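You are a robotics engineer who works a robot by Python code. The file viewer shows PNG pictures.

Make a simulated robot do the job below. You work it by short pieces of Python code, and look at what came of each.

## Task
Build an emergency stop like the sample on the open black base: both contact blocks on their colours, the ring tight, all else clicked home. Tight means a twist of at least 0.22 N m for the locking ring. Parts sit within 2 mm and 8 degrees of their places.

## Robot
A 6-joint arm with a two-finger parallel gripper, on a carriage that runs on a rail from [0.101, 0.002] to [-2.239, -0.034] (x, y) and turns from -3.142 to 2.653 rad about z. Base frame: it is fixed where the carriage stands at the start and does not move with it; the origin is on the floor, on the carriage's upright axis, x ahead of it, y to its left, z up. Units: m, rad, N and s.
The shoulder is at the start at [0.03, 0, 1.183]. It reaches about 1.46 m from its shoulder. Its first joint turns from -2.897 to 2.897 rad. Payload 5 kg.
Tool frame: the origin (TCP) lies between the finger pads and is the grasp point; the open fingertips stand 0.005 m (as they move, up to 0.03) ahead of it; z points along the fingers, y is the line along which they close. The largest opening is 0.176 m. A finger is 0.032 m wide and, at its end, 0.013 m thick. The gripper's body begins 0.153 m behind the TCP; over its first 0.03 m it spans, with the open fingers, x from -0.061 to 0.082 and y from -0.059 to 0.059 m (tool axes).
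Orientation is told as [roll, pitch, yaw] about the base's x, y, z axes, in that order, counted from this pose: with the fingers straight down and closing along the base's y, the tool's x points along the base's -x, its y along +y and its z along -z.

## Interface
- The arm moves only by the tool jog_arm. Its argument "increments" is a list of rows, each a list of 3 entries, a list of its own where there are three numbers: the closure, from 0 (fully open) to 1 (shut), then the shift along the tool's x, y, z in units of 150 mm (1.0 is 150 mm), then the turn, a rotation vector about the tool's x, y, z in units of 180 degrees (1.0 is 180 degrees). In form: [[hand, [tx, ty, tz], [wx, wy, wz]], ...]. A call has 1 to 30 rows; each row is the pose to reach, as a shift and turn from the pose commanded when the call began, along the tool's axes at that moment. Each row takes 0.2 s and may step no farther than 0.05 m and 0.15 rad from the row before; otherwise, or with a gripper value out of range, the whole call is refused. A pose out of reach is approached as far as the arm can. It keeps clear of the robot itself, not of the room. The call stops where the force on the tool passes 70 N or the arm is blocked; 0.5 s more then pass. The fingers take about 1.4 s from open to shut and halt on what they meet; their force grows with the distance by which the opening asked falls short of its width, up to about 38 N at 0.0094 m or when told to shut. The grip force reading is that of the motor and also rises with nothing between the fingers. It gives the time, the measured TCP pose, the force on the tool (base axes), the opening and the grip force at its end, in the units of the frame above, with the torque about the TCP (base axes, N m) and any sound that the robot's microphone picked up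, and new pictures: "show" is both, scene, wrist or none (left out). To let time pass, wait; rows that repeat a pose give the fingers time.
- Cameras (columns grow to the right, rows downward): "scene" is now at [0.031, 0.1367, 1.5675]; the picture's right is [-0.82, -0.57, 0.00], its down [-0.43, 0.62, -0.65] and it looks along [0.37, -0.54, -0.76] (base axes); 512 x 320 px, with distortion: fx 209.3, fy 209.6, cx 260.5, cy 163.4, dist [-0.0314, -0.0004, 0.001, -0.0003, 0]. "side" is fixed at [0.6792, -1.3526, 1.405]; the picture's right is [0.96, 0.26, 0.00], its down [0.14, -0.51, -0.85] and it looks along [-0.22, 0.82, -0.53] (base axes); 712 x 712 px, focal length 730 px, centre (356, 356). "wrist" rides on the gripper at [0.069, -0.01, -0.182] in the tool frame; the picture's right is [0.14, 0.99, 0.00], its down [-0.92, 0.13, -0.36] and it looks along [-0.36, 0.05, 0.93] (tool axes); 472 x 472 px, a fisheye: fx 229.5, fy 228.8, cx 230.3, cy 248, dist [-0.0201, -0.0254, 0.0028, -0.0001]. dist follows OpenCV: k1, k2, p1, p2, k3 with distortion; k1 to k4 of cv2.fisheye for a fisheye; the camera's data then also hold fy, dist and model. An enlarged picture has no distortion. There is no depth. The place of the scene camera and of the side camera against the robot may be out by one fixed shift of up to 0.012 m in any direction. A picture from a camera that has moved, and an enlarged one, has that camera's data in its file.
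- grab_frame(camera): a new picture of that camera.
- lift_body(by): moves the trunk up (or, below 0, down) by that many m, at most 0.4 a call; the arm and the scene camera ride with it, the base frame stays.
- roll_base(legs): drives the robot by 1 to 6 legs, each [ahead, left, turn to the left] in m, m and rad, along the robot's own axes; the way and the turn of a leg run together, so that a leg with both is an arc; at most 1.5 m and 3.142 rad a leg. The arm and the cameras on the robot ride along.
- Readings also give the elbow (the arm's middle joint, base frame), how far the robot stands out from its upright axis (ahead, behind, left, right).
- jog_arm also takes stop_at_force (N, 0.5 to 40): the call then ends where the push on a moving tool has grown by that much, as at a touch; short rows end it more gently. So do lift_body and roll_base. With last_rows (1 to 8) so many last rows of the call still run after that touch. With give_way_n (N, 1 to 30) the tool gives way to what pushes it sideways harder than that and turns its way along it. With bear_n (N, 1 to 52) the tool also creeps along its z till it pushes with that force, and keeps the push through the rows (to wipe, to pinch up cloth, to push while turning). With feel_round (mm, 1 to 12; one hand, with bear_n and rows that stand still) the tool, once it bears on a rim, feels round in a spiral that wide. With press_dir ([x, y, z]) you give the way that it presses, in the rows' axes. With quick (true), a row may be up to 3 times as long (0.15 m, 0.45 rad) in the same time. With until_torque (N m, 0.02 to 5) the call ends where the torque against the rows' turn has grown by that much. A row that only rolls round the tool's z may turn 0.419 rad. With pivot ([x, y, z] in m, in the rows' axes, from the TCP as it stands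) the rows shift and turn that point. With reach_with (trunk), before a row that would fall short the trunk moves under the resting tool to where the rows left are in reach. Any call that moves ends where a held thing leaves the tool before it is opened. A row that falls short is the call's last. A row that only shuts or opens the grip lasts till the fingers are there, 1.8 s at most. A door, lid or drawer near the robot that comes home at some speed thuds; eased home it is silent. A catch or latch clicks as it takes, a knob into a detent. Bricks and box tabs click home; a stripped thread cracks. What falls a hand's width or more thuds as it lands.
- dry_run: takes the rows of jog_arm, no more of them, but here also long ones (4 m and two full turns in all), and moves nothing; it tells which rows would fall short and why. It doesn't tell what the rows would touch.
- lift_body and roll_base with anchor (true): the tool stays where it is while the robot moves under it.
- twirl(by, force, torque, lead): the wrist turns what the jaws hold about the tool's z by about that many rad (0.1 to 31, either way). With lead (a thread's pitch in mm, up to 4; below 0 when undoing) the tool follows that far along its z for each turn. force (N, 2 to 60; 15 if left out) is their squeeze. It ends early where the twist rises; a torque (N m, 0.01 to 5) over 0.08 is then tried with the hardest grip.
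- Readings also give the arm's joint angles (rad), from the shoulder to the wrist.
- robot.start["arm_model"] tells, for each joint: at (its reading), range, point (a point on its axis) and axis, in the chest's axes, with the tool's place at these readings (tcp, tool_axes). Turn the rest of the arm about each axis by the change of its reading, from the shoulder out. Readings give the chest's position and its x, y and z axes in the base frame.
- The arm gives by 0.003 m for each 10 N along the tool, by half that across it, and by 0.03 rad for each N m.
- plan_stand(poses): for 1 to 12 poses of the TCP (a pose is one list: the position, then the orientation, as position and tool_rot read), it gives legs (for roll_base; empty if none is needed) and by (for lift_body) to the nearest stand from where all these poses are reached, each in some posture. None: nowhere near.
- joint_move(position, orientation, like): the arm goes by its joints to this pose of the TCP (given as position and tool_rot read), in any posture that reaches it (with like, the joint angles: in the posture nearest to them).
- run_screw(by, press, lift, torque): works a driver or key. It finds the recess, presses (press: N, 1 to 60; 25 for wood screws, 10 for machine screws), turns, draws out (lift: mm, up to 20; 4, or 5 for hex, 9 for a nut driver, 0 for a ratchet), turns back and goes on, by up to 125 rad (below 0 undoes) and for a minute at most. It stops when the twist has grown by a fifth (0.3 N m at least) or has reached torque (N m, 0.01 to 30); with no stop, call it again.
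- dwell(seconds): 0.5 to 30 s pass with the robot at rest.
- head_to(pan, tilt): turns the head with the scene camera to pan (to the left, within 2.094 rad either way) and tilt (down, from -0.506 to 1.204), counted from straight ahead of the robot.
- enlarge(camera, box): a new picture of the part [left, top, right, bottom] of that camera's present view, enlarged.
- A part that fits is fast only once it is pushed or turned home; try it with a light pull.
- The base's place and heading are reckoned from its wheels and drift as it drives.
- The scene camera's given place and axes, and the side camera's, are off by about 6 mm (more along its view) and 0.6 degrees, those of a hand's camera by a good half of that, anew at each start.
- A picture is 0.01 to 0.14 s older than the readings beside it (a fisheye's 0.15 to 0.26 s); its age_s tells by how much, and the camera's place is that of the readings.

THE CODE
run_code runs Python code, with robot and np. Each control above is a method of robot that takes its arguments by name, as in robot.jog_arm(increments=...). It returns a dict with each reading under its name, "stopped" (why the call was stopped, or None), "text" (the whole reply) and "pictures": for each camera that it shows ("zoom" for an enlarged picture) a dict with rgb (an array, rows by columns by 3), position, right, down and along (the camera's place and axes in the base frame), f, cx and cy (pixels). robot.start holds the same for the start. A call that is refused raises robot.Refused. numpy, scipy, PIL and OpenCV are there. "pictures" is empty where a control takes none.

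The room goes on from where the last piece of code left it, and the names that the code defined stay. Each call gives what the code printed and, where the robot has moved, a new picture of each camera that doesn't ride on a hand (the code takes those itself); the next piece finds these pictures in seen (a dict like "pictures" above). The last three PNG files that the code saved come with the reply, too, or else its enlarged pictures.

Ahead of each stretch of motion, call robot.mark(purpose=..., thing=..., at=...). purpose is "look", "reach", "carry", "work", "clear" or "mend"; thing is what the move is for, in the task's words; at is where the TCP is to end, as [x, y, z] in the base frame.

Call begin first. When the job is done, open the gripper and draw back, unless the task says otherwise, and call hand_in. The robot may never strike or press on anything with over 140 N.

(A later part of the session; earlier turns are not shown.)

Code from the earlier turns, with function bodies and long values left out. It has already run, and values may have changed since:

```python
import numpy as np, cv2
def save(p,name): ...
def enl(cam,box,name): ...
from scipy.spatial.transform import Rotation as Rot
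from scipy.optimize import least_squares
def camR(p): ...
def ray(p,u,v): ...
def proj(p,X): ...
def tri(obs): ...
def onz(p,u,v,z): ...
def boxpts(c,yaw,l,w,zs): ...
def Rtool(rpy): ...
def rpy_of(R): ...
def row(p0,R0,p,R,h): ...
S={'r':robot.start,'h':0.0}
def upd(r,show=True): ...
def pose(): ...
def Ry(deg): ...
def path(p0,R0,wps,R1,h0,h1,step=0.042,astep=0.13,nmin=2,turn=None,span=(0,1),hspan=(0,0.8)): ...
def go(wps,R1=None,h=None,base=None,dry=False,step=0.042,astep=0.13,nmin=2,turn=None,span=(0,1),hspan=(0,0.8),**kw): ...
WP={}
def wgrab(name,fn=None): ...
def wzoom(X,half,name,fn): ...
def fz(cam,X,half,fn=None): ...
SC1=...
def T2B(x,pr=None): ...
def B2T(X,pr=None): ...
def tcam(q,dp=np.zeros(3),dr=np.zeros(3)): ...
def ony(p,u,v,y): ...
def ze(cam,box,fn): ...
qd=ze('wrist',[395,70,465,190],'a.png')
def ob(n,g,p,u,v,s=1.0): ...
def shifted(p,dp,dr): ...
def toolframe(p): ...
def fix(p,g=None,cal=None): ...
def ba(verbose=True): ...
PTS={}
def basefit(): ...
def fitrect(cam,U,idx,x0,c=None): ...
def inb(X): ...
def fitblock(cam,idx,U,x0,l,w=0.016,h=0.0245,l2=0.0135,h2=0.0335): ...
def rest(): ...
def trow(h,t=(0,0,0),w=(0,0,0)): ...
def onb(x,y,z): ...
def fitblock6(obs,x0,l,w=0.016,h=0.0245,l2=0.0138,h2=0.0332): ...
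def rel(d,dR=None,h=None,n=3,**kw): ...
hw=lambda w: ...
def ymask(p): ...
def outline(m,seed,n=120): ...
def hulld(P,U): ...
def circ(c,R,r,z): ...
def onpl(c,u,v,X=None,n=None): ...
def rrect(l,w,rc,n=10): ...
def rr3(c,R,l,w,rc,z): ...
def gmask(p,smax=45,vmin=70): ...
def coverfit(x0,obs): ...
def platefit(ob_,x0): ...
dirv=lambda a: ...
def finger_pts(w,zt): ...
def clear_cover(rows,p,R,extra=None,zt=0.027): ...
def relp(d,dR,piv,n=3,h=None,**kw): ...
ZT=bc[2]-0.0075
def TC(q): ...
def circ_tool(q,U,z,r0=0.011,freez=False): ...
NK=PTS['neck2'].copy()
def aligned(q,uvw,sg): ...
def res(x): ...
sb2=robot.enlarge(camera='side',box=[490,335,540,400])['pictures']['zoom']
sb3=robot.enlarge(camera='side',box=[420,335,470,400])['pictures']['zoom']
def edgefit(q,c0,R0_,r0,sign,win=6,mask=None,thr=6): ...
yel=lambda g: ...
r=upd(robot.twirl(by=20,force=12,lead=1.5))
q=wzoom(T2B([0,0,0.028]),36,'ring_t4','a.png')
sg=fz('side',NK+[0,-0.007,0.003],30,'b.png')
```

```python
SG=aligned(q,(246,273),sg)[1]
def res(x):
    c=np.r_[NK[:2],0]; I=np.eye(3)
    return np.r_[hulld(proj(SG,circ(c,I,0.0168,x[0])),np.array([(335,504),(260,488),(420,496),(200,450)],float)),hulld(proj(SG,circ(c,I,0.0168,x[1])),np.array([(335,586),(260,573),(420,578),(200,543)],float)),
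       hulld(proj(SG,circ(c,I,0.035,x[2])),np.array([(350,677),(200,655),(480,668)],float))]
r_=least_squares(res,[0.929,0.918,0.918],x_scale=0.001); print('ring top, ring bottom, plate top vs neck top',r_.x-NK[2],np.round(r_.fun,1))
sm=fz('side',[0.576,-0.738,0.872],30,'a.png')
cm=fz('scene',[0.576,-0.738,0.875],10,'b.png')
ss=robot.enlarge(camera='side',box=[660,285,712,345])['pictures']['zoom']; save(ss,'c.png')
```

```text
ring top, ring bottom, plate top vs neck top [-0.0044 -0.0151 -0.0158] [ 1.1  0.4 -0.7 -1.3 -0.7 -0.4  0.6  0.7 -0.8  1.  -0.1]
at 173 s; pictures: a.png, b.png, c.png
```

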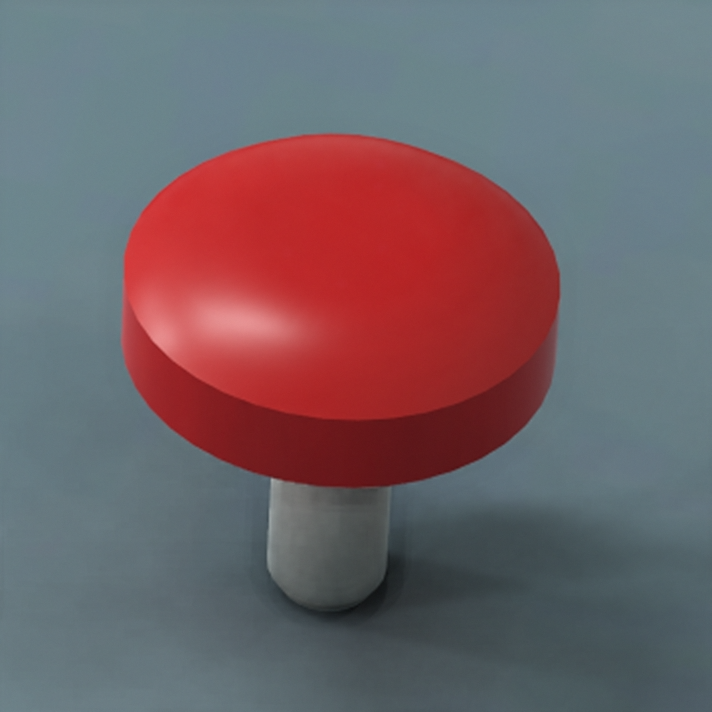

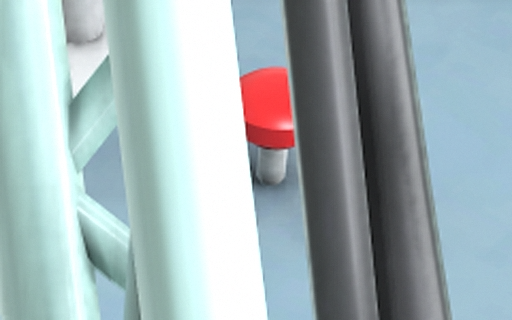

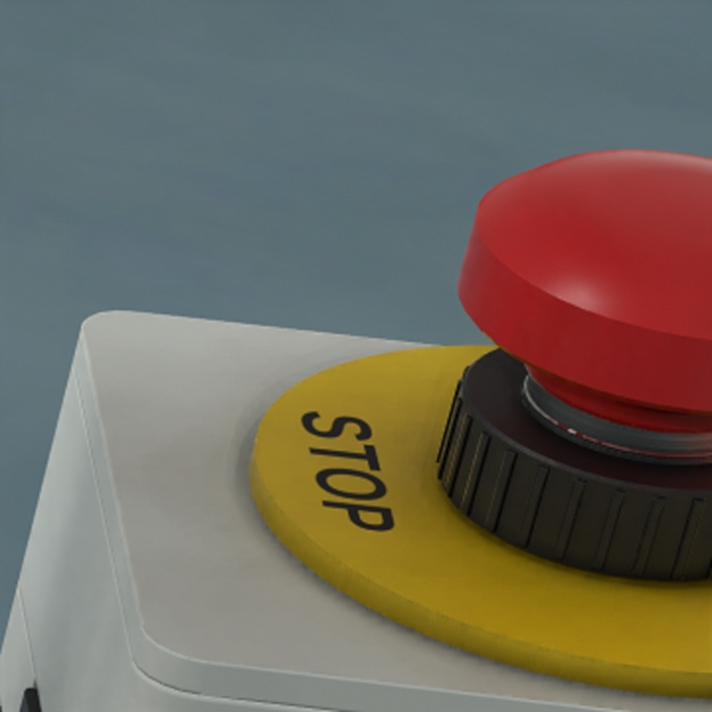

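```python
SM=fix(sm,'side'); I=np.eye(3)
Ut=np.array([(125,280),(150,340),(210,388),(280,412),(350,420),(430,411),(500,381),(548,332),(560,290)],float)
Ub=np.array([(122,345),(150,412),(220,461),(290,483),(345,487),(420,479),(490,448),(545,395)],float)
Us=np.array([(267,560),(280,590),(325,606),(370,596),(386,570)],float)
def res(x):
    c=np.array([x[0],x[1],0])
    return np.r_[hulld(proj(SM,circ(c,I,x[2],x[3])),Ut),hulld(proj(SM,circ(c,I,x[2],x[4])),Ub),hulld(proj(SM,circ(c,I,x[5],ZT+0.001)),Us)]
r_=least_squares(res,[0.576,-0.738,0.02,0.888,0.88,0.0055],x_scale=0.001); xm=r_.x; print(xm,np.round(r_.fun,1),ZT)
print(tri([(fix(qd,'w:red_h'),78,208),(SM,342,250)]))
save(SC1['mush'],'a.png')
```

```text
[ 0.5759 -0.7364  0.02    0.8883  0.8803  0.0056] [-1.6  0.5  1.3 -0.1 -0.4 -0.4 -0.6  0.5  1.3 -0.9  2.3  1.3  1.3 -0.3
 -0.8 -3.6  0.3 -0.7 -0.1 -0.5  0.7  0.5] 0.8518063346023741
(array([ 0.5766, -0.7382,  0.8922]), [0.0007, 0.0007])
at 173 s; pictures: a.png
```

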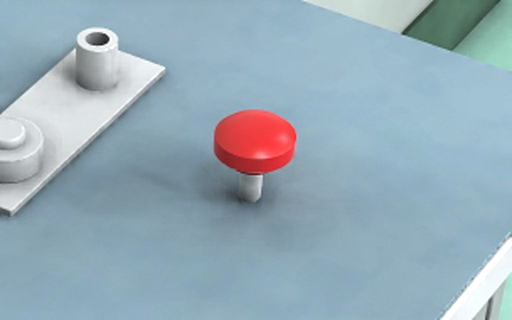

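```python
p,R=rest()
tg=np.array([0.576,-0.7368,0.926])
robot.mark(purpose='reach',thing='red mushroom button',at=[0.576,-0.7368,0.9025])
wps=[p+[0,0,0.025],p+[-0.008,-0.05,0.036],tg+[0.006,0.04,0.035],tg+[0,0.001,0.014],tg]
rows=path(p,R,wps,Ry(92),S['h'],hw(0.06),0.04,0.13,2,None,(0.1,0.8),(0.1,0.7))
print(clear_cover(rows,p,R,zt=0.026))
r=upd(robot.jog_arm(increments=rows+[rows[-1]])); S['h']=hw(0.06)
print(rest()[0],rpy_of(rest()[1]))
q=wzoom([0.576,-0.737,0.885],45,'m_h','a.png')
sg=fz('side',[0.576,-0.737,0.89],50,'b.png')
```

```text
[10, 15, 22, 36, 44, 63, 91, 120, 149, 176, 187]
time: 175.7
position: [0.5747, -0.7364, 0.9254]
tool_rot: [-0.001, 0.0, 1.604]
wrist_force: [0.4, 0.2, 0.4]
torque: [-0.01, -0.02, 0.0]
width: 0.0587
grip_force: 0.0
joint angles: [1.025, 0.846, 0.0, 1.567, 0.002, 0.728, -2.63]
elbow: [0.3934, -0.4372, 1.5789]
joints allow a turn about the tool's z of: [5.585, -0.349]
trunk travel left (down, up): [-0.15, 0.2]
robot x, y, heading: [0.0964, 0.0031, -0.003]
stands out: [0.547, 2.567, 0.325, 0.827]
chest position: [0.0975, 0.0019, 1.1838]
chest axes: [[1.0, -0.0017, 0.0], [0.0017, 1.0, -0.0001], [0.0, 0.0001, 1.0]]
head pan, tilt: [-0.963, 0.86]
[ 0.5754 -0.7359  0.9233] [-0.002   0.0017  1.6028]
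at 176 s; pictures: scene, side, a.png, b.png
```

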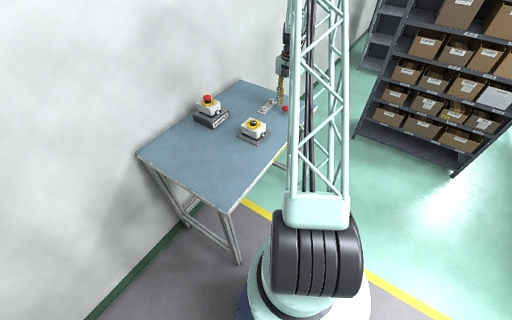

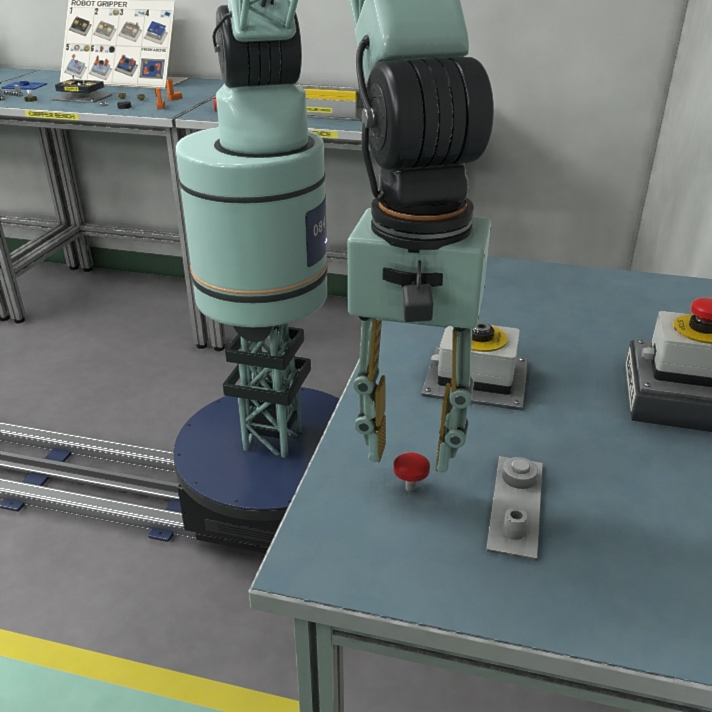

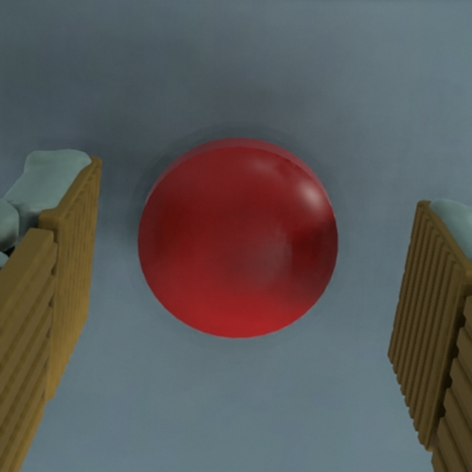

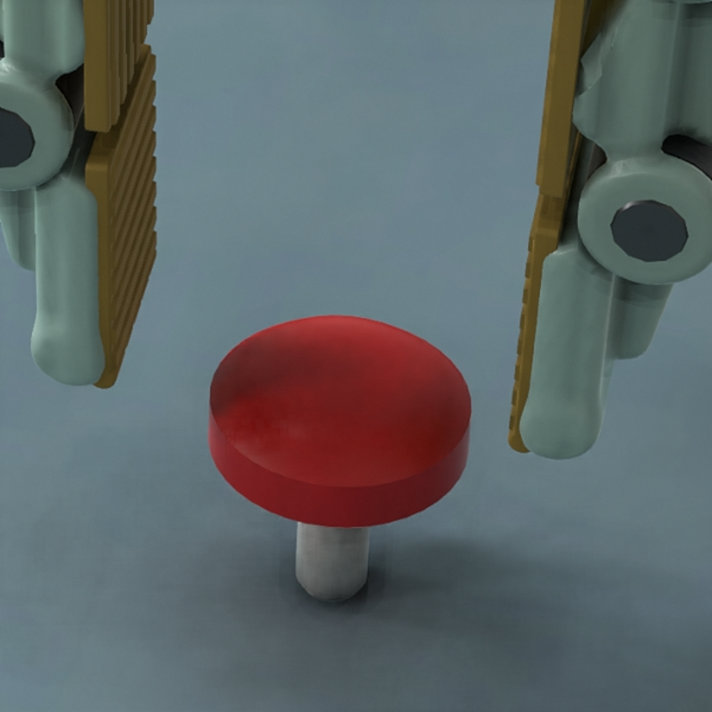

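```python
def rmask(p):
    a=cv2.GaussianBlur(p['rgb'],(3,3),0).astype(int); return ((a[...,0]-a[...,1]>25)&(a[...,1]-a[...,2]<14)).astype(np.uint8)
def headfit(q,seed,z0,keep=None,fixz=False):
    U=outline(rmask(q),seed); c=TC(q)
    if keep is not None: U=U[keep(U)]
    def res(x): return np.r_[hulld(proj(c,np.r_[circ(x,I,0.02,0),circ(x,I,0.02,0.008)]),U)+0.5,(x[2]-z0)/(0.00003 if fixz else 0.003)]
    r_=least_squares(res,[0,0,z0],x_scale=0.001,loss='soft_l1'); return r_.x,np.median(np.abs(r_.fun))
p,R=rest()
x,e=headfit(q,(236,290),p[2]-0.8883); print(x,e,p[2]-0.8883,T2B(x,(p,R)))
t=np.array([x[0],x[1],0.0225]); print(t)
rows=[trow(hw(0.057),t*[0.7,0.7,0.35]),trow(hw(0.054),t*[1,1,0.75]),trow(hw(0.052),t),trow(hw(0.052),t)]
r=upd(robot.jog_arm(increments=rows)); S['h']=hw(0.052)
print(rest()[0],rpy_of(rest()[1]))
q=wzoom([0.576,-0.737,0.885],45,'m_g','a.png')
sg=fz('side',[0.576,-0.737,0.88],45,'b.png')
p,R=rest(); print(headfit(q,(236,290),p[2]-0.8883))
```

```text
[-0.0004 -0.0021  0.0349] 0.3544992212563045 0.03496446223470984 [ 0.5776 -0.7355  0.8883]
[-0.0004 -0.0021  0.0225]
time: 176.7
position: [0.5779, -0.7365, 0.9021]
tool_rot: [0.001, 0.0, 1.604]
wrist_force: [0.5, -0.4, -1.1]
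torque: [0.03, 0.01, -0.04]
width: 0.052
grip_force: 0.1
joint angles: [1.021, 0.873, 0.0, 1.567, 0.0, 0.702, -2.627]
elbow: [0.4012, -0.4484, 1.5675]
joints allow a turn about the tool's z of: [5.585, -0.349]
trunk travel left (down, up): [-0.15, 0.2]
robot x, y, heading: [0.0964, 0.0031, -0.003]
stands out: [0.55, 2.567, 0.325, 0.827]
chest position: [0.0975, 0.0018, 1.1838]
chest axes: [[1.0, -0.0017, 0.0], [0.0017, 1.0, 0.0], [0.0, 0.0, 1.0]]
head pan, tilt: [-0.963, 0.86]
[ 0.5782 -0.7346  0.9014] [-0.0005  0.0017  1.6044]
(array([-0.0012,  0.0008,  0.0148]), np.float64(0.6777854784011197))
at 177 s; pictures: scene, side, a.png, b.png
```

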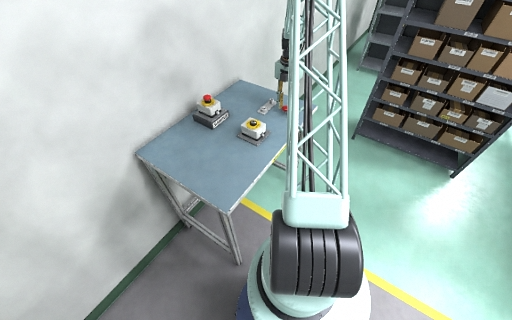

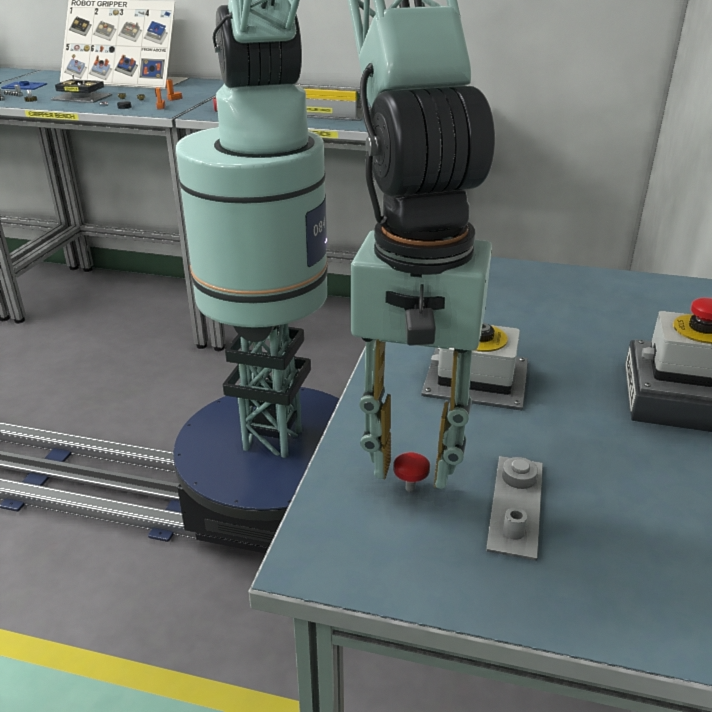

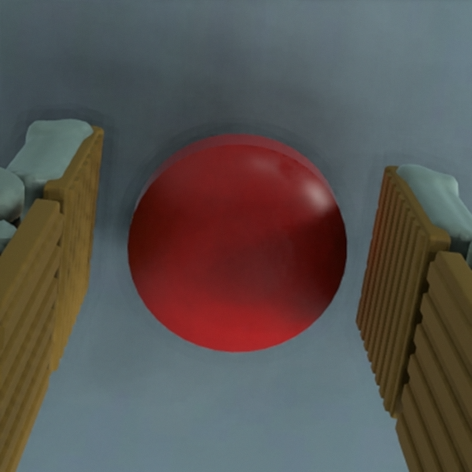

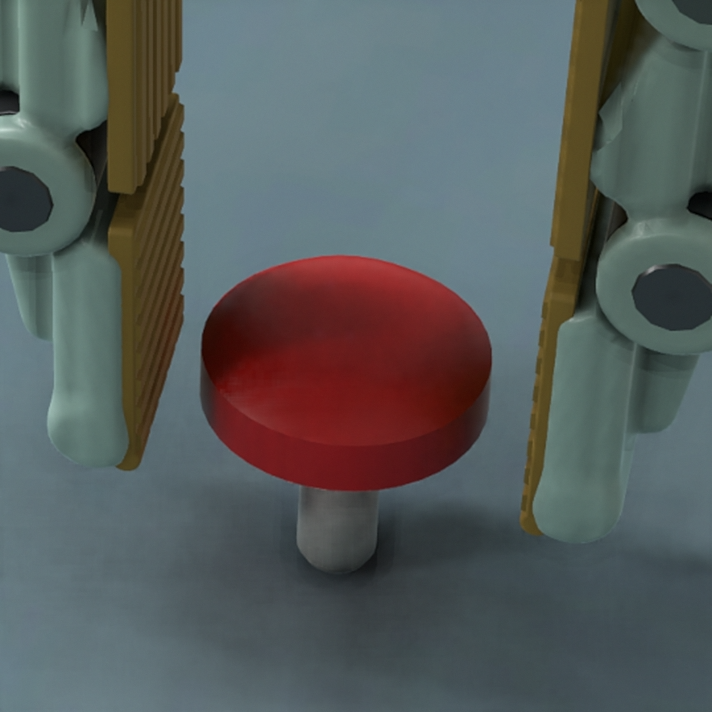

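```python
t=(0,0.0004,0)
r=upd(robot.jog_arm(increments=[trow(hw(0.045),t),trow(hw(0.040),t),trow(1.0,t)])); S['h']=1.0
print(rest()[0],rpy_of(rest()[1]))
q=wzoom([0.576,-0.737,0.885],45,'m_c','a.png')
sg=fz('side',[0.576,-0.737,0.88],45,'b.png')
p,R=rest(); print(headfit(q,(236,290),0.0135))
```

```text
time: 178.3
position: [0.5767, -0.7381, 0.9038]
tool_rot: [0.001, 0.0, 1.604]
wrist_force: [0.0, 0.0, 2.4]
mean force: [-0.14, -0.43, 1.55]
torque: [0.01, -0.03, -0.01]
width: 0.0396
grip_force: 37.9
joint angles: [1.023, 0.873, 0.0, 1.567, 0.002, 0.702, -2.628]
elbow: [0.3995, -0.448, 1.5648]
joints allow a turn about the tool's z of: [5.585, -0.349]
trunk travel left (down, up): [-0.15, 0.2]
robot x, y, heading: [0.0964, 0.0031, -0.003]
stands out: [0.549, 2.567, 0.325, 0.827]
chest position: [0.0975, 0.0019, 1.1838]
chest axes: [[1.0, -0.0017, 0.0], [0.0017, 1.0, -0.0001], [0.0, 0.0001, 1.0]]
head pan, tilt: [-0.963, 0.86]
[ 0.577  -0.7357  0.9015] [-0.0025  0.0015  1.6048]
(array([-0.0018,  0.0001,  0.0134]), np.float64(1.0481341952831542))
at 178 s; pictures: scene, side, a.png, b.png
```

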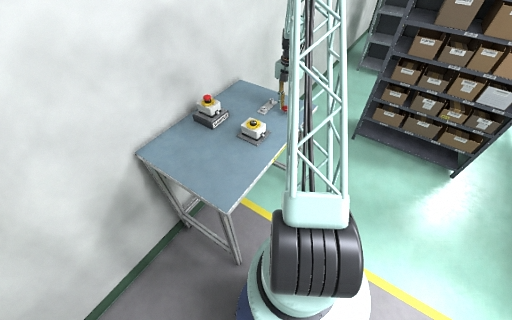

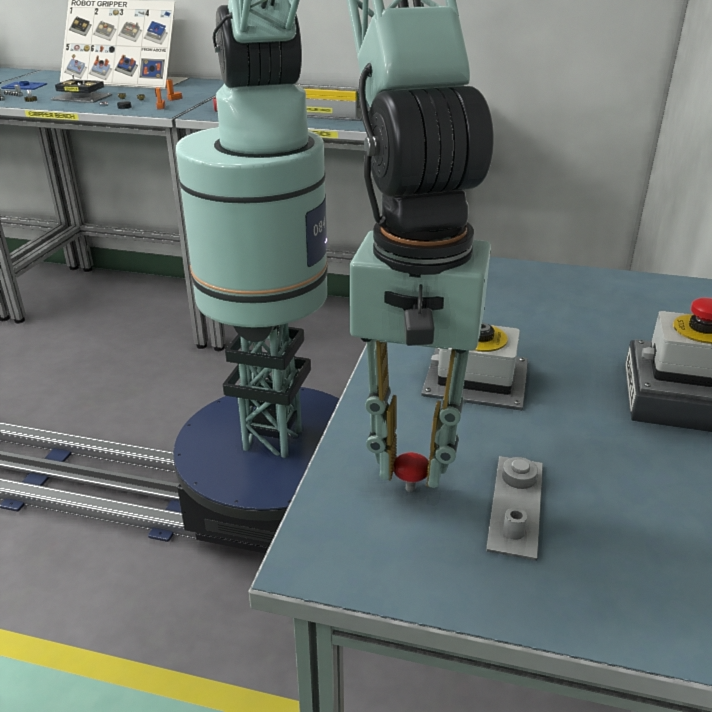

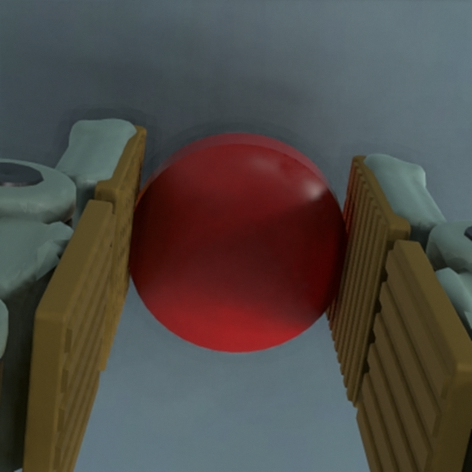

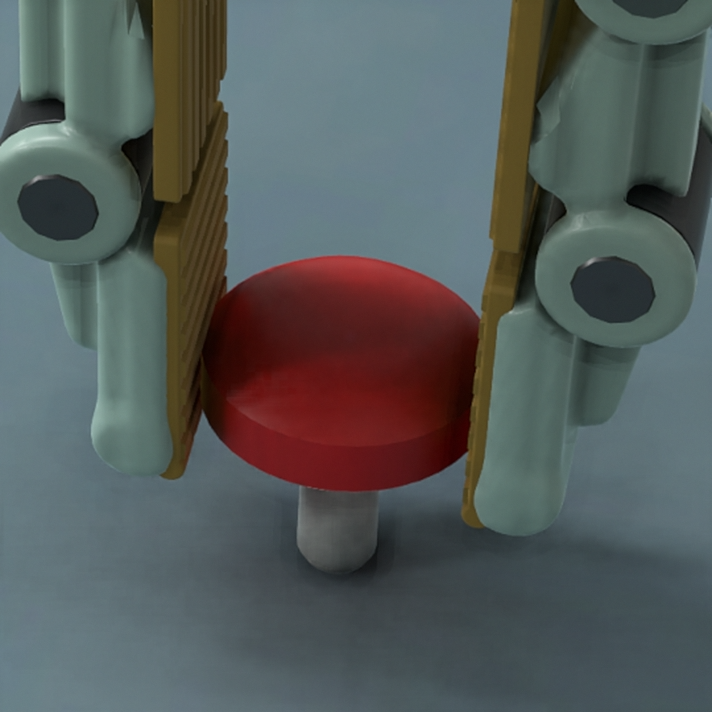

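```python
p,R=rest()
MH=np.array([-0.0016,0.0,0.0497]); Rg=Ry(92)
tg=NK+[0,0,0.0055]-Rg@MH; print(tg)
wps=[p+[0,0.004,0.04],p+[0.012,0.08,0.1],tg+[-0.008,-0.05,0.025],tg+[0,-0.002,0.012],tg]
rows=path(p,R,wps,Rg,1.0,1.0,0.038,0.13,2)
S['h']=hw(0.04); c=clear_cover([[hw(0.04),a,b] for _,a,b in rows],p,R,circ(MH,np.eye(3),0.0056,0),zt=0.0265); S['h']=1.0; print(c)
robot.mark(purpose='carry',thing='red mushroom button',at=list(map(float,tg-[0,0,0.025])))
if min(c)>=4:
    r=upd(robot.jog_arm(increments=rows+[rows[-1]]))
    print(rest()[0],rpy_of(rest()[1]))
    q=wzoom(T2B([0,0,0.04]),45,'m_p','a.png')
    sg=fz('side',NK+[0,-0.007,0.016],32,'b.png')
    q3=wzoom(T2B([0.02,0,0.06]),90,'m_p3','c.png')
```

```text
[ 0.6186 -0.4919  0.9887]
[186, 184, 174, 153, 130, 107, 83, 62, 49, 27, 18, 5]
time: 181.3
position: [0.6195, -0.4928, 0.9914]
tool_rot: [0.001, 0.0, 1.604]
wrist_force: [-0.6, 0.2, -0.8]
torque: [0.03, 0.02, -0.04]
width: 0.0396
grip_force: 37.7
joint angles: [0.785, 0.599, 0.0, 1.965, 0.002, 0.578, -2.393]
elbow: [0.41, -0.2848, 1.6929]
joints allow a turn about the tool's z of: [5.411, -0.524]
trunk travel left (down, up): [-0.15, 0.2]
robot x, y, heading: [0.0964, 0.0031, -0.003]
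stands out: [0.595, 2.567, 0.325, 0.583]
chest position: [0.0976, 0.0017, 1.1838]
chest axes: [[1.0, -0.0017, -0.0001], [0.0017, 1.0, 0.0002], [0.0001, -0.0002, 1.0]]
head pan, tilt: [-0.963, 0.86]
[ 0.6205 -0.4916  0.9904] [-0.0008 -0.0015  1.604 ]
at 181 s; pictures: scene, side, a.png, b.png, c.png
```

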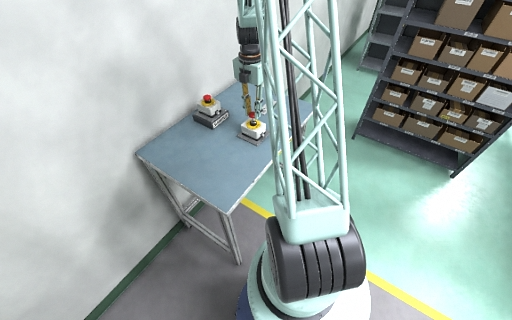

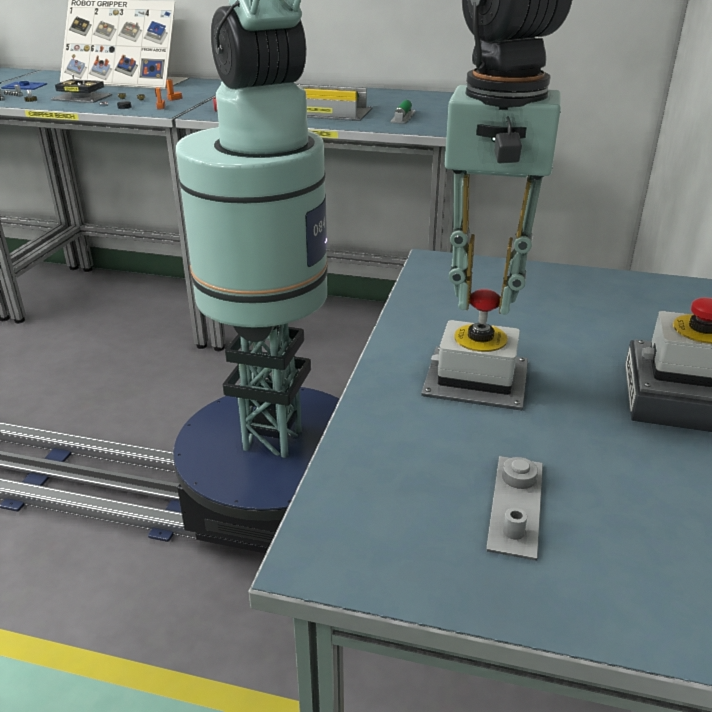

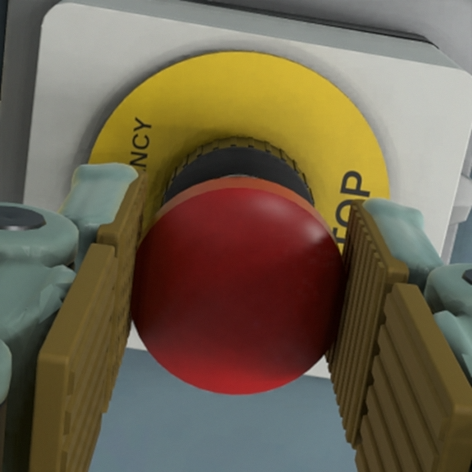

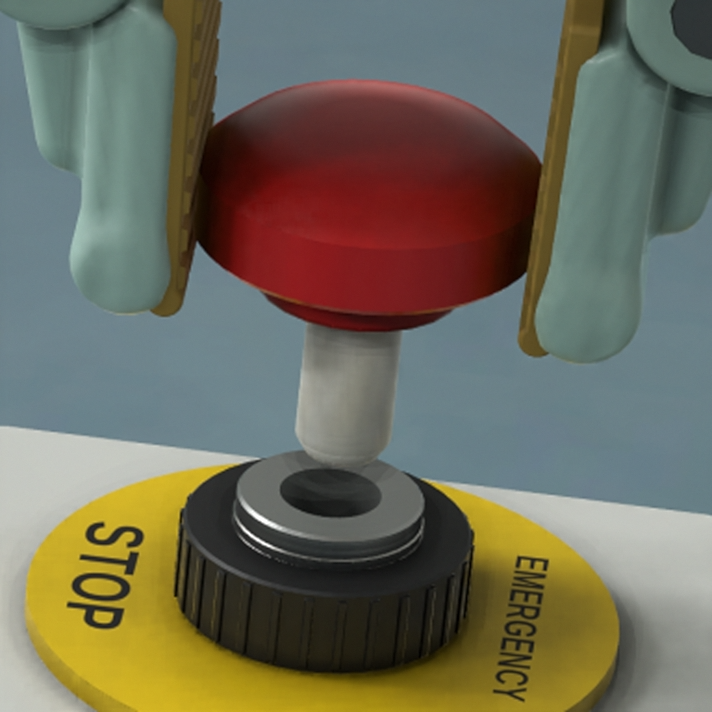

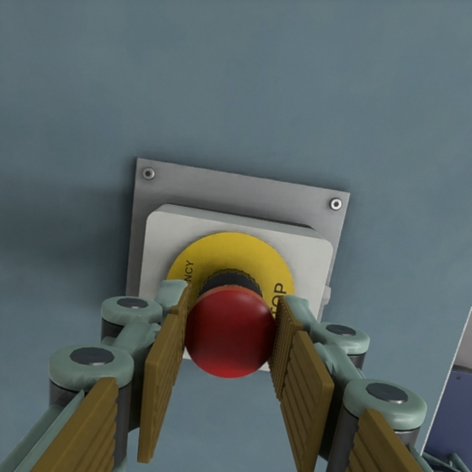

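```python
p,R=rest()
SG=fix(sg,'side'); o,d=ray(SG,331,492); m=NK-o; SG=shifted(SG,m-d*(m@d),np.zeros(3))
# place the wrist camera by the base's screws
Q3=fix(q3); dl=np.mean([PTS[k]-onz(Q3,*uv,PTS[k][2]) for k,uv in [('sc_nr',(149,174)),('sc_nl',(336,204))]],0); print(dl)
Q=shifted(fix(q),dl,np.zeros(3))
Ur=np.array([(163,200),(185,166),(215,150),(243,146),(275,156),(300,178)],float)
r_=least_squares(lambda x:hulld(proj(Q,circ(np.array([x[0],x[1],NK[2]-0.0044]),I,0.0168,0)),Ur),NK[:2],x_scale=0.001); print('ring rel neck',r_.x-NK[:2],np.round(r_.fun,1))
Uw=outline(rmask(q),(236,330)); Uw=Uw[(Uw[:,0]>150)&(Uw[:,0]<320)]
Uh=np.array([(200,240),(235,277),(290,302),(360,313),(430,308),(490,290),(525,265)],float)
Ust=np.array([(302,340),(298,390),(295,430),(399,345),(394,400),(391,440)],float)
def res(x):
    Rm=Rot.from_rotvec([x[3],x[4],0]).as_matrix(); c=x[:3]
    H=np.r_[circ(c,Rm,0.02,0.0285),circ(c,Rm,0.02,0.0365)]
    return np.r_[0.4*(hulld(proj(Q,H),Uw)+0.5),hulld(proj(SG,H),Uh),hulld(proj(SG,np.r_[circ(c,Rm,0.0055,0.0015),circ(c,Rm,0.0055,0.025)]),Ust),x[3:]/0.01]
r_=least_squares(res,np.r_[NK+[0,0,0.005],0,0],x_scale=[.001]*3+[.02]*2,loss='soft_l1'); print('tip rel neck',r_.x[:3]-NK,r_.x[3:],np.round(r_.fun[-15:],1))
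```

```text
[-0.0015 -0.0008  0.    ]
ring rel neck [ 0.0003 -0.0005] [ 0.7 -0.  -0.8  0.3  0.   0.4]
tip rel neck [ 0.0009 -0.0006  0.0042] [-0.0785 -0.0252] [-12.7  -5.4   1.4   3.1   0.1  -3.8  -3.5   1.    1.1   1.    1.4   1.
   1.4  -7.9  -2.5]
at 181 s; pictures: none, as the robot has not moved
```

```python
def res(x):
    H=np.r_[circ(x,I,0.02,0.0285),circ(x,I,0.02,0.0365)]
    return np.r_[0.4*(hulld(proj(Q,H),Uw)+0.5),hulld(proj(SG,H),Uh[2:5]),hulld(proj(SG,np.r_[circ(x,I,0.0055,0.0015),circ(x,I,0.0055,0.025)]),Ust)]
r_=least_squares(res,NK+[0,0,0.005],x_scale=.001,loss='soft_l1'); off=r_.x-NK; print('tip rel neck',off,np.round(r_.fun[-9:],1))
d=-np.clip(off[:2],-0.002,0.002)
ds=[[d[0],d[1],-z] for z in [0.002,0.005,0.008,0.011,0.014,0.017,0.020,0.023,0.026]]
r=upd(robot.jog_arm(increments=[trow(1.0,R.T@v) for v in ds],stop_at_force=6))
print(rest()[0],rpy_of(rest()[1]))
sg=fz('side',NK+[0,-0.007,0.016],32,'b.png')
```

```text
tip rel neck [0.0005 0.0016 0.0053] [ 0.1 -0.9 -4.3  1.6  0.6 -0.4  0.8  1.7  2.9]
time: 182.7
position: [0.62, -0.4945, 0.9861]
tool_rot: [0.001, 0.0, 1.604]
wrist_force: [-0.4, -0.2, -0.3]
torque: [0.01, -0.01, 0.0]
width: 0.0396
grip_force: 37.1
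joint angles: [0.787, 0.607, 0.0, 1.965, 0.0, 0.567, -2.393]
elbow: [0.4137, -0.2878, 1.6897]
joints allow a turn about the tool's z of: [5.411, -0.524]
trunk travel left (down, up): [-0.15, 0.2]
robot x, y, heading: [0.0964, 0.0031, -0.003]
stands out: [0.595, 2.567, 0.325, 0.585]
chest position: [0.0975, 0.0019, 1.1838]
chest axes: [[1.0, -0.0017, 0.0], [0.0017, 1.0, 0.0], [0.0, 0.0, 1.0]]
head pan, tilt: [-0.963, 0.86]
stopped in row 5: the force on the tool changed by as much as was asked; the commanded pose now lies on the row's line, as far along as the tool got
[ 0.6203 -0.4941  0.9844] [-0.0019  0.0004  1.606 ]
at 183 s; pictures: scene, side, b.png
```

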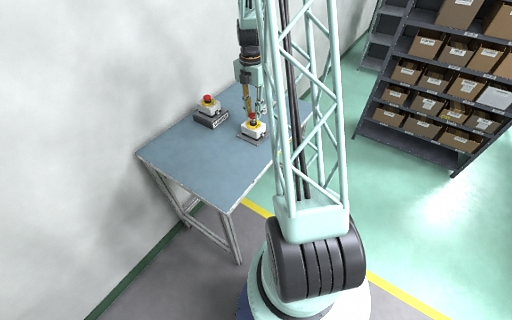

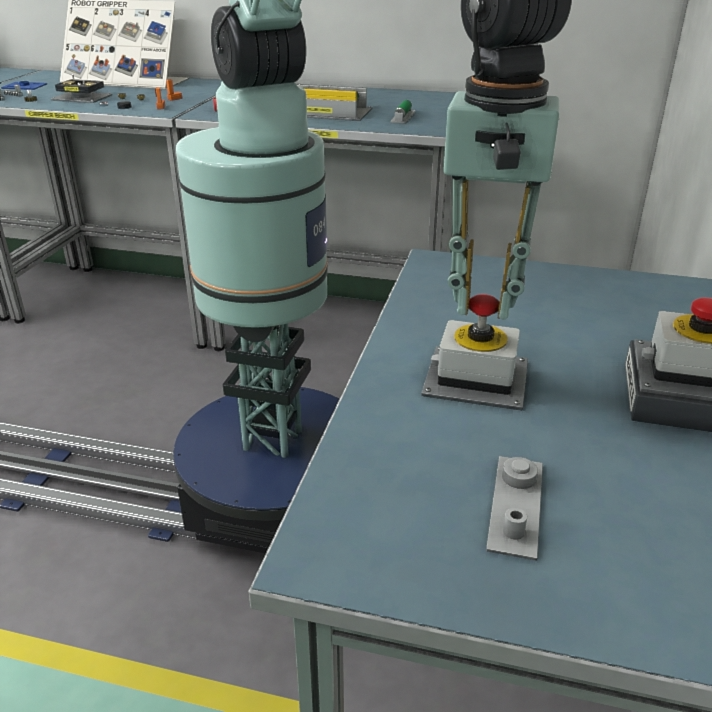

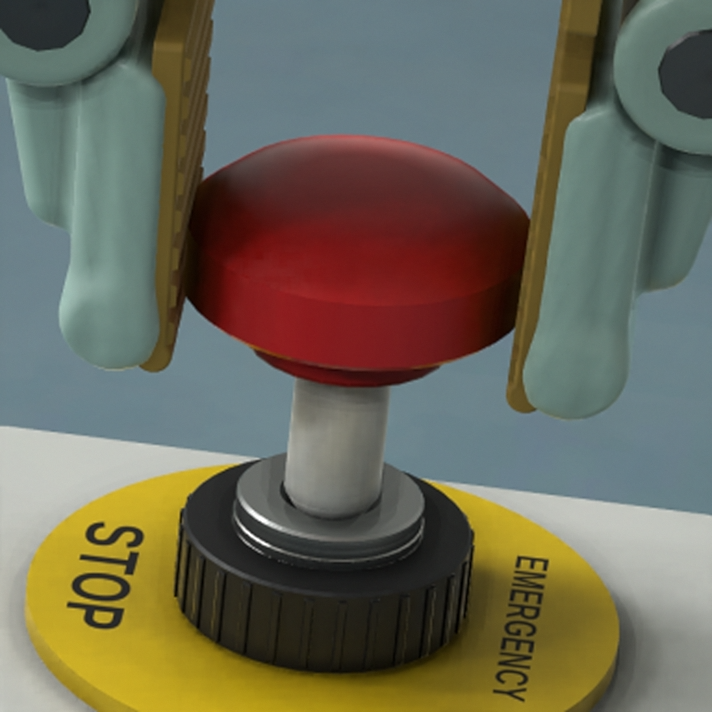

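```python
p,R=rest()
robot.mark(purpose='work',thing='red mushroom button',at=[0.6195,-0.493,0.964])
t=R.T@[-0.0002,0.0013,0]
r=upd(robot.jog_arm(increments=[trow(1.0,t)]*3,bear_n=18,feel_round=2.5))
print(rest()[0],rpy_of(rest()[1]))
sg=fz('side',NK+[0,-0.007,0.016],32,'b.png')
```

```text
time: 187.8
position: [0.618, -0.4921, 0.9629]
tool_rot: [-0.007, -0.005, 1.6]
wrist_force: [0.5, 0.6, 0.3]
mean force: [0.29, -0.08, 6.82]
torque: [0.0, 0.01, -0.02]
width: 0.0396
grip_force: 37.5
joint angles: [0.791, 0.634, 0.0, 1.979, 0.019, 0.529, -2.41]
elbow: [0.4252, -0.2962, 1.6793]
joints allow a turn about the tool's z of: [5.411, -0.524]
the tool went since the first touch: [-0.0001, 0.0018, -0.0219]
trunk travel left (down, up): [-0.15, 0.2]
robot x, y, heading: [0.0964, 0.0031, -0.003]
stands out: [0.592, 2.568, 0.325, 0.584]
chest position: [0.0975, 0.0018, 1.1837]
chest axes: [[1.0, -0.0017, 0.0], [0.0017, 1.0, 0.0], [0.0, 0.0, 1.0]]
head pan, tilt: [-0.963, 0.86]
heard: snap
stopped in row 3: it sank and bears again, or is held from two sides; the commanded pose is now the measured one
[ 0.6195 -0.4911  0.962 ] [-0.0091 -0.0065  1.603 ]
at 188 s; pictures: scene, side, b.png
```

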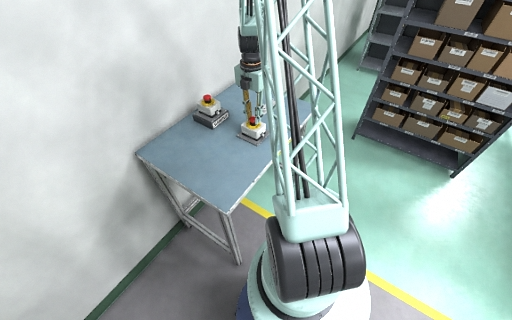

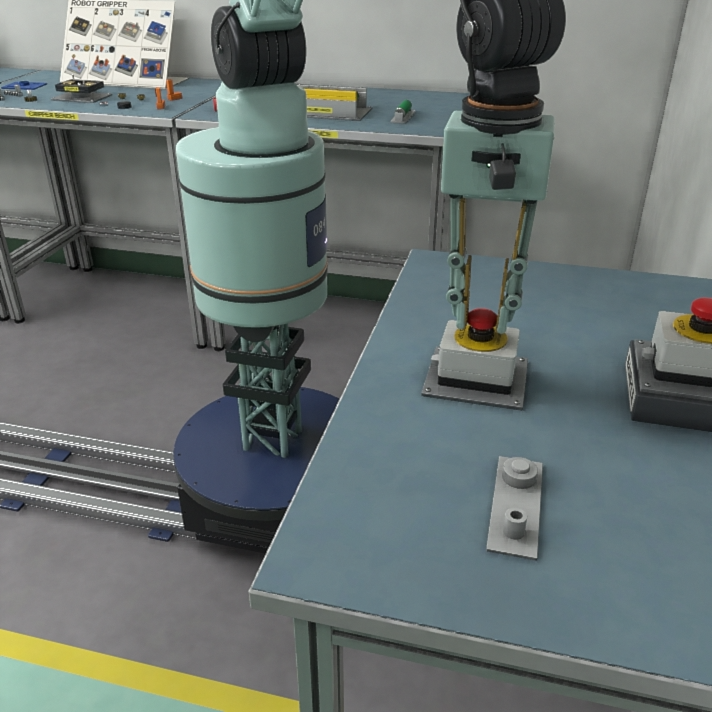

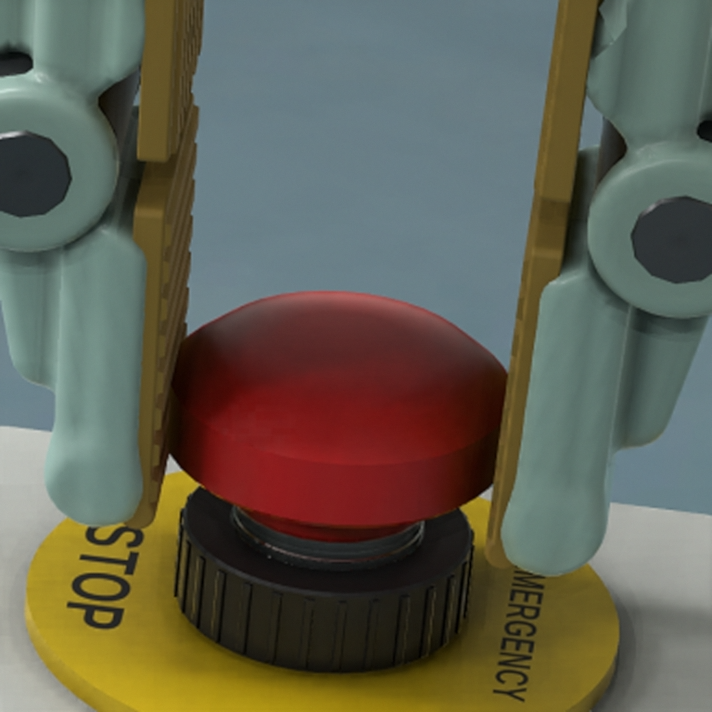

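```python
robot.mark(purpose='work',thing='red mushroom button',at=[0.6187,-0.4916,0.9645])
r=upd(robot.jog_arm(increments=[trow(1.0,(0,0,-0.0012)),trow(1.0,(0,0,-0.0024)),trow(1.0,(0,0,-0.0024)),trow(1.0,(0,0,-0.0024))],stop_at_force=5))
print(rest()[0],rpy_of(rest()[1]))
sg=fz('side',NK+[0,-0.007,0.016],32,'b.png')
sa=fz('side',onb(0,0.0,0.895),58,'c.png')
```

```text
time: 189.0
position: [0.6181, -0.4922, 0.9629]
tool_rot: [-0.005, -0.008, 1.602]
wrist_force: [-0.3, 0.6, -1.1]
torque: [0.0, 0.05, 0.02]
width: 0.0396
grip_force: 38.0
joint angles: [0.791, 0.635, 0.0, 1.976, 0.019, 0.534, -2.41]
elbow: [0.4204, -0.2986, 1.681]
joints allow a turn about the tool's z of: [5.411, -0.524]
trunk travel left (down, up): [-0.15, 0.2]
robot x, y, heading: [0.0964, 0.0031, -0.003]
stands out: [0.593, 2.567, 0.325, 0.585]
chest position: [0.0975, 0.0018, 1.1838]
chest axes: [[1.0, -0.0017, 0.0], [0.0017, 1.0, 0.0], [0.0, 0.0, 1.0]]
head pan, tilt: [-0.963, 0.86]
stopped in row 3: the force on the tool changed by as much as was asked; the commanded pose now lies on the row's line, as far along as the tool got
[ 0.6189 -0.4915  0.9631] [-0.0047 -0.0083  1.6027]
at 189 s; pictures: scene, side, b.png, c.png
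```

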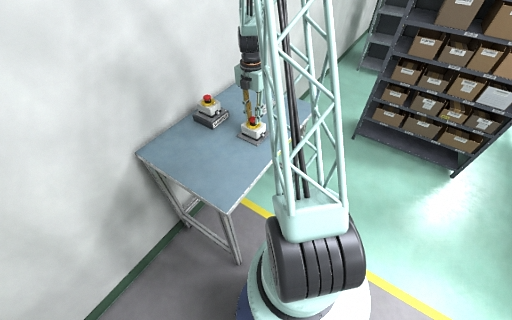

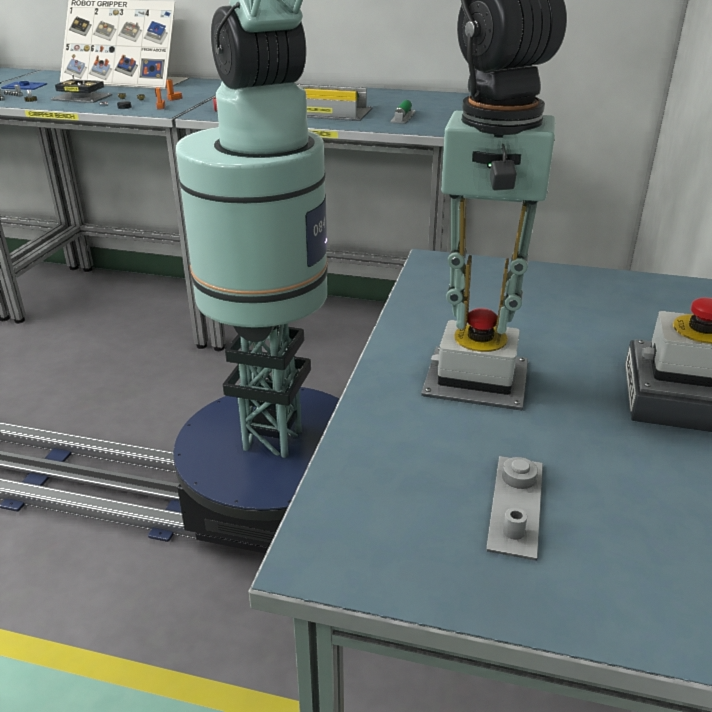

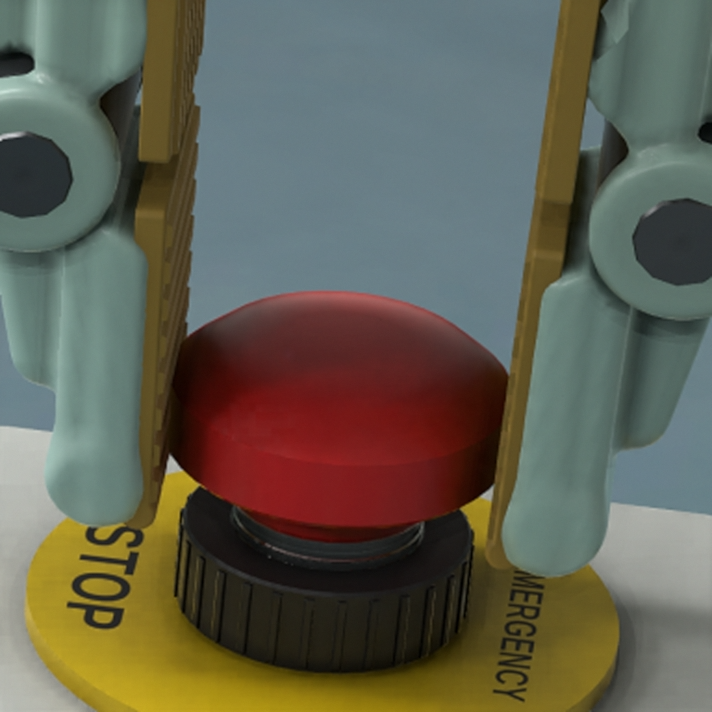

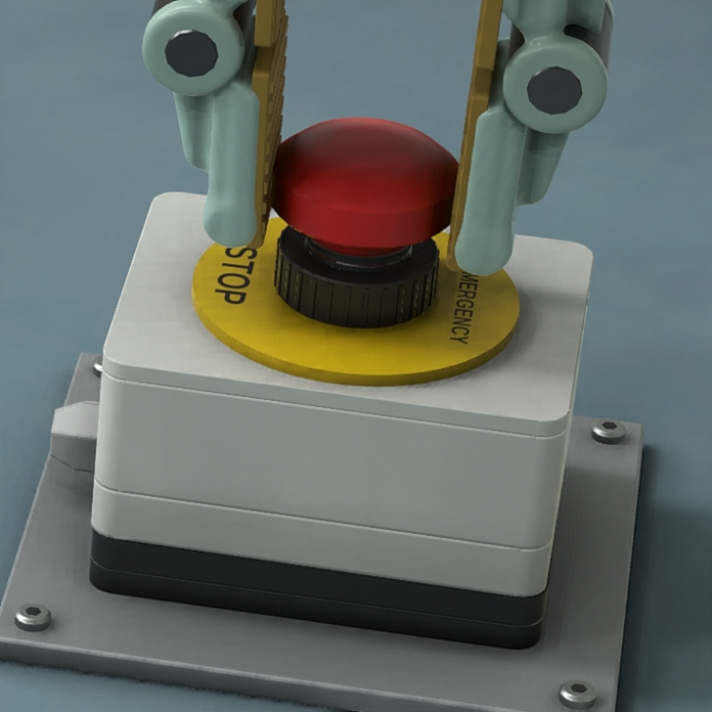

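```python
robot.mark(purpose='clear',thing='red mushroom button',at=[0.57,-0.49,1.10])
r=robot.jog_arm(increments=[trow(hw(0.056))]); S['h']=hw(0.056); upd(r,False); print([l for l in r['text'].split('\n') if 'heard' in l or 'stopped' in l])
p,R=rest()
go([p+[0,0,0.045],p+[-0.05,0,0.14]],Ry(92),0.0,base=(p,R),hspan=(0.0,1.0),nmin=7)
fa=robot.enlarge(camera='side',box=[415,280,712,440])['pictures']['zoom']; save(fa,'a.png')
fb=fz('scene',[0.74,-0.48,0.92],34,'b.png')
fc=fz('side',onb(0,0.0,0.905),58,'c.png')
```

```text
[]
time: 191.4
position: [0.5691, -0.4934, 1.1012]
tool_rot: [-0.002, 0.0, 1.602]
wrist_force: [-0.3, 1.0, 0.4]
torque: [-0.01, 0.05, 0.03]
width: 0.1762
grip_force: 0.0
joint angles: [0.841, 0.435, 0.0, 1.974, 0.005, 0.731, -2.449]
elbow: [0.338, -0.2326, 1.7564]
joints allow a turn about the tool's z of: [5.411, -0.524]
trunk travel left (down, up): [-0.15, 0.2]
robot x, y, heading: [0.0964, 0.0031, -0.003]
stands out: [0.593, 2.567, 0.325, 0.583]
chest position: [0.0977, 0.0018, 1.1838]
chest axes: [[1.0, -0.0016, -0.0001], [0.0016, 1.0, 0.0], [0.0001, 0.0, 1.0]]
head pan, tilt: [-0.963, 0.86]
at 191 s; pictures: scene, side, a.png, b.png, c.png
```

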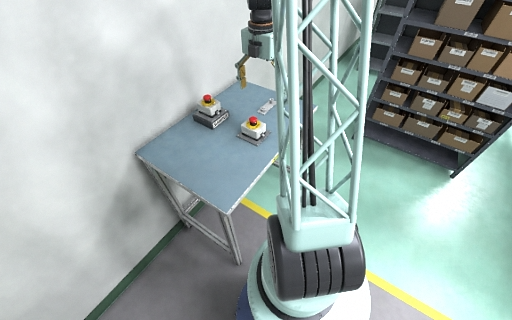

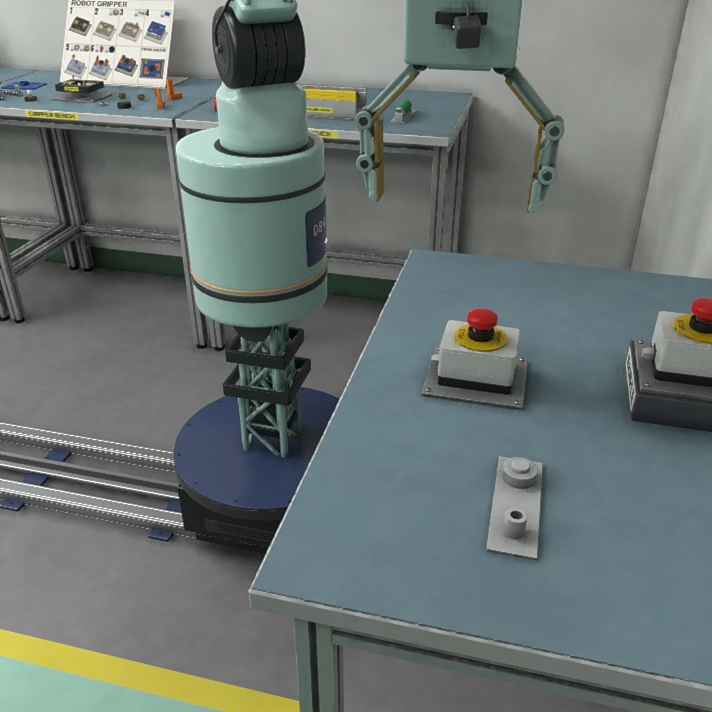

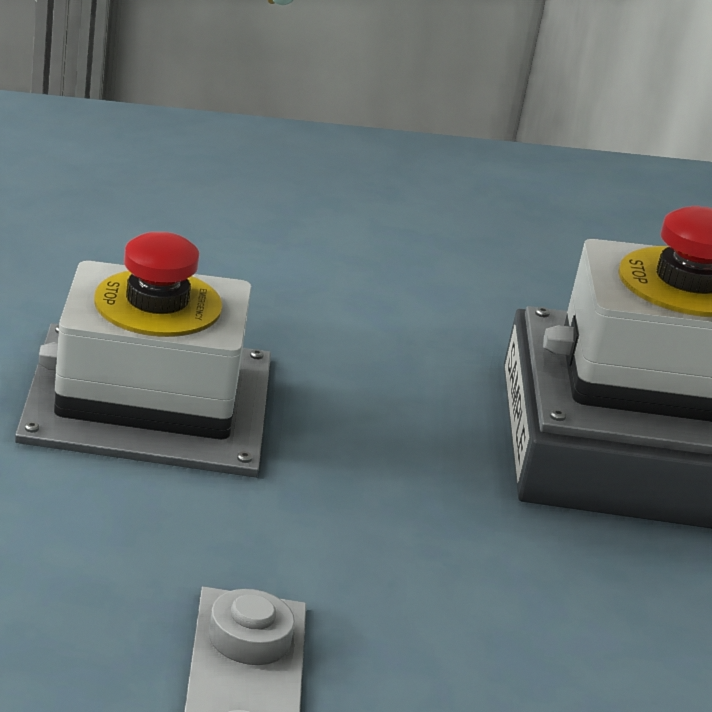

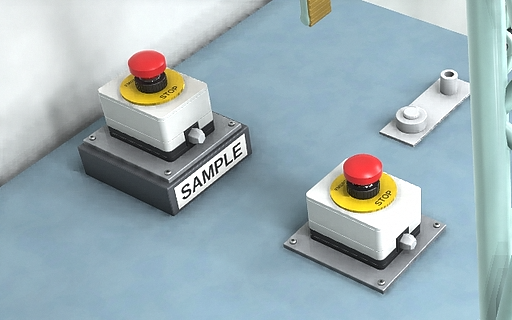

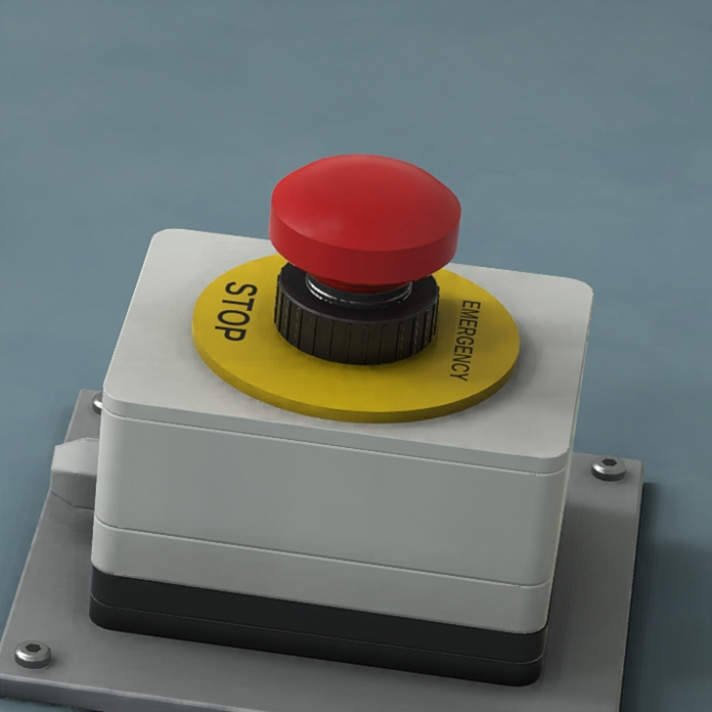

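Request:
hand_in()

```text
Handed in.
```

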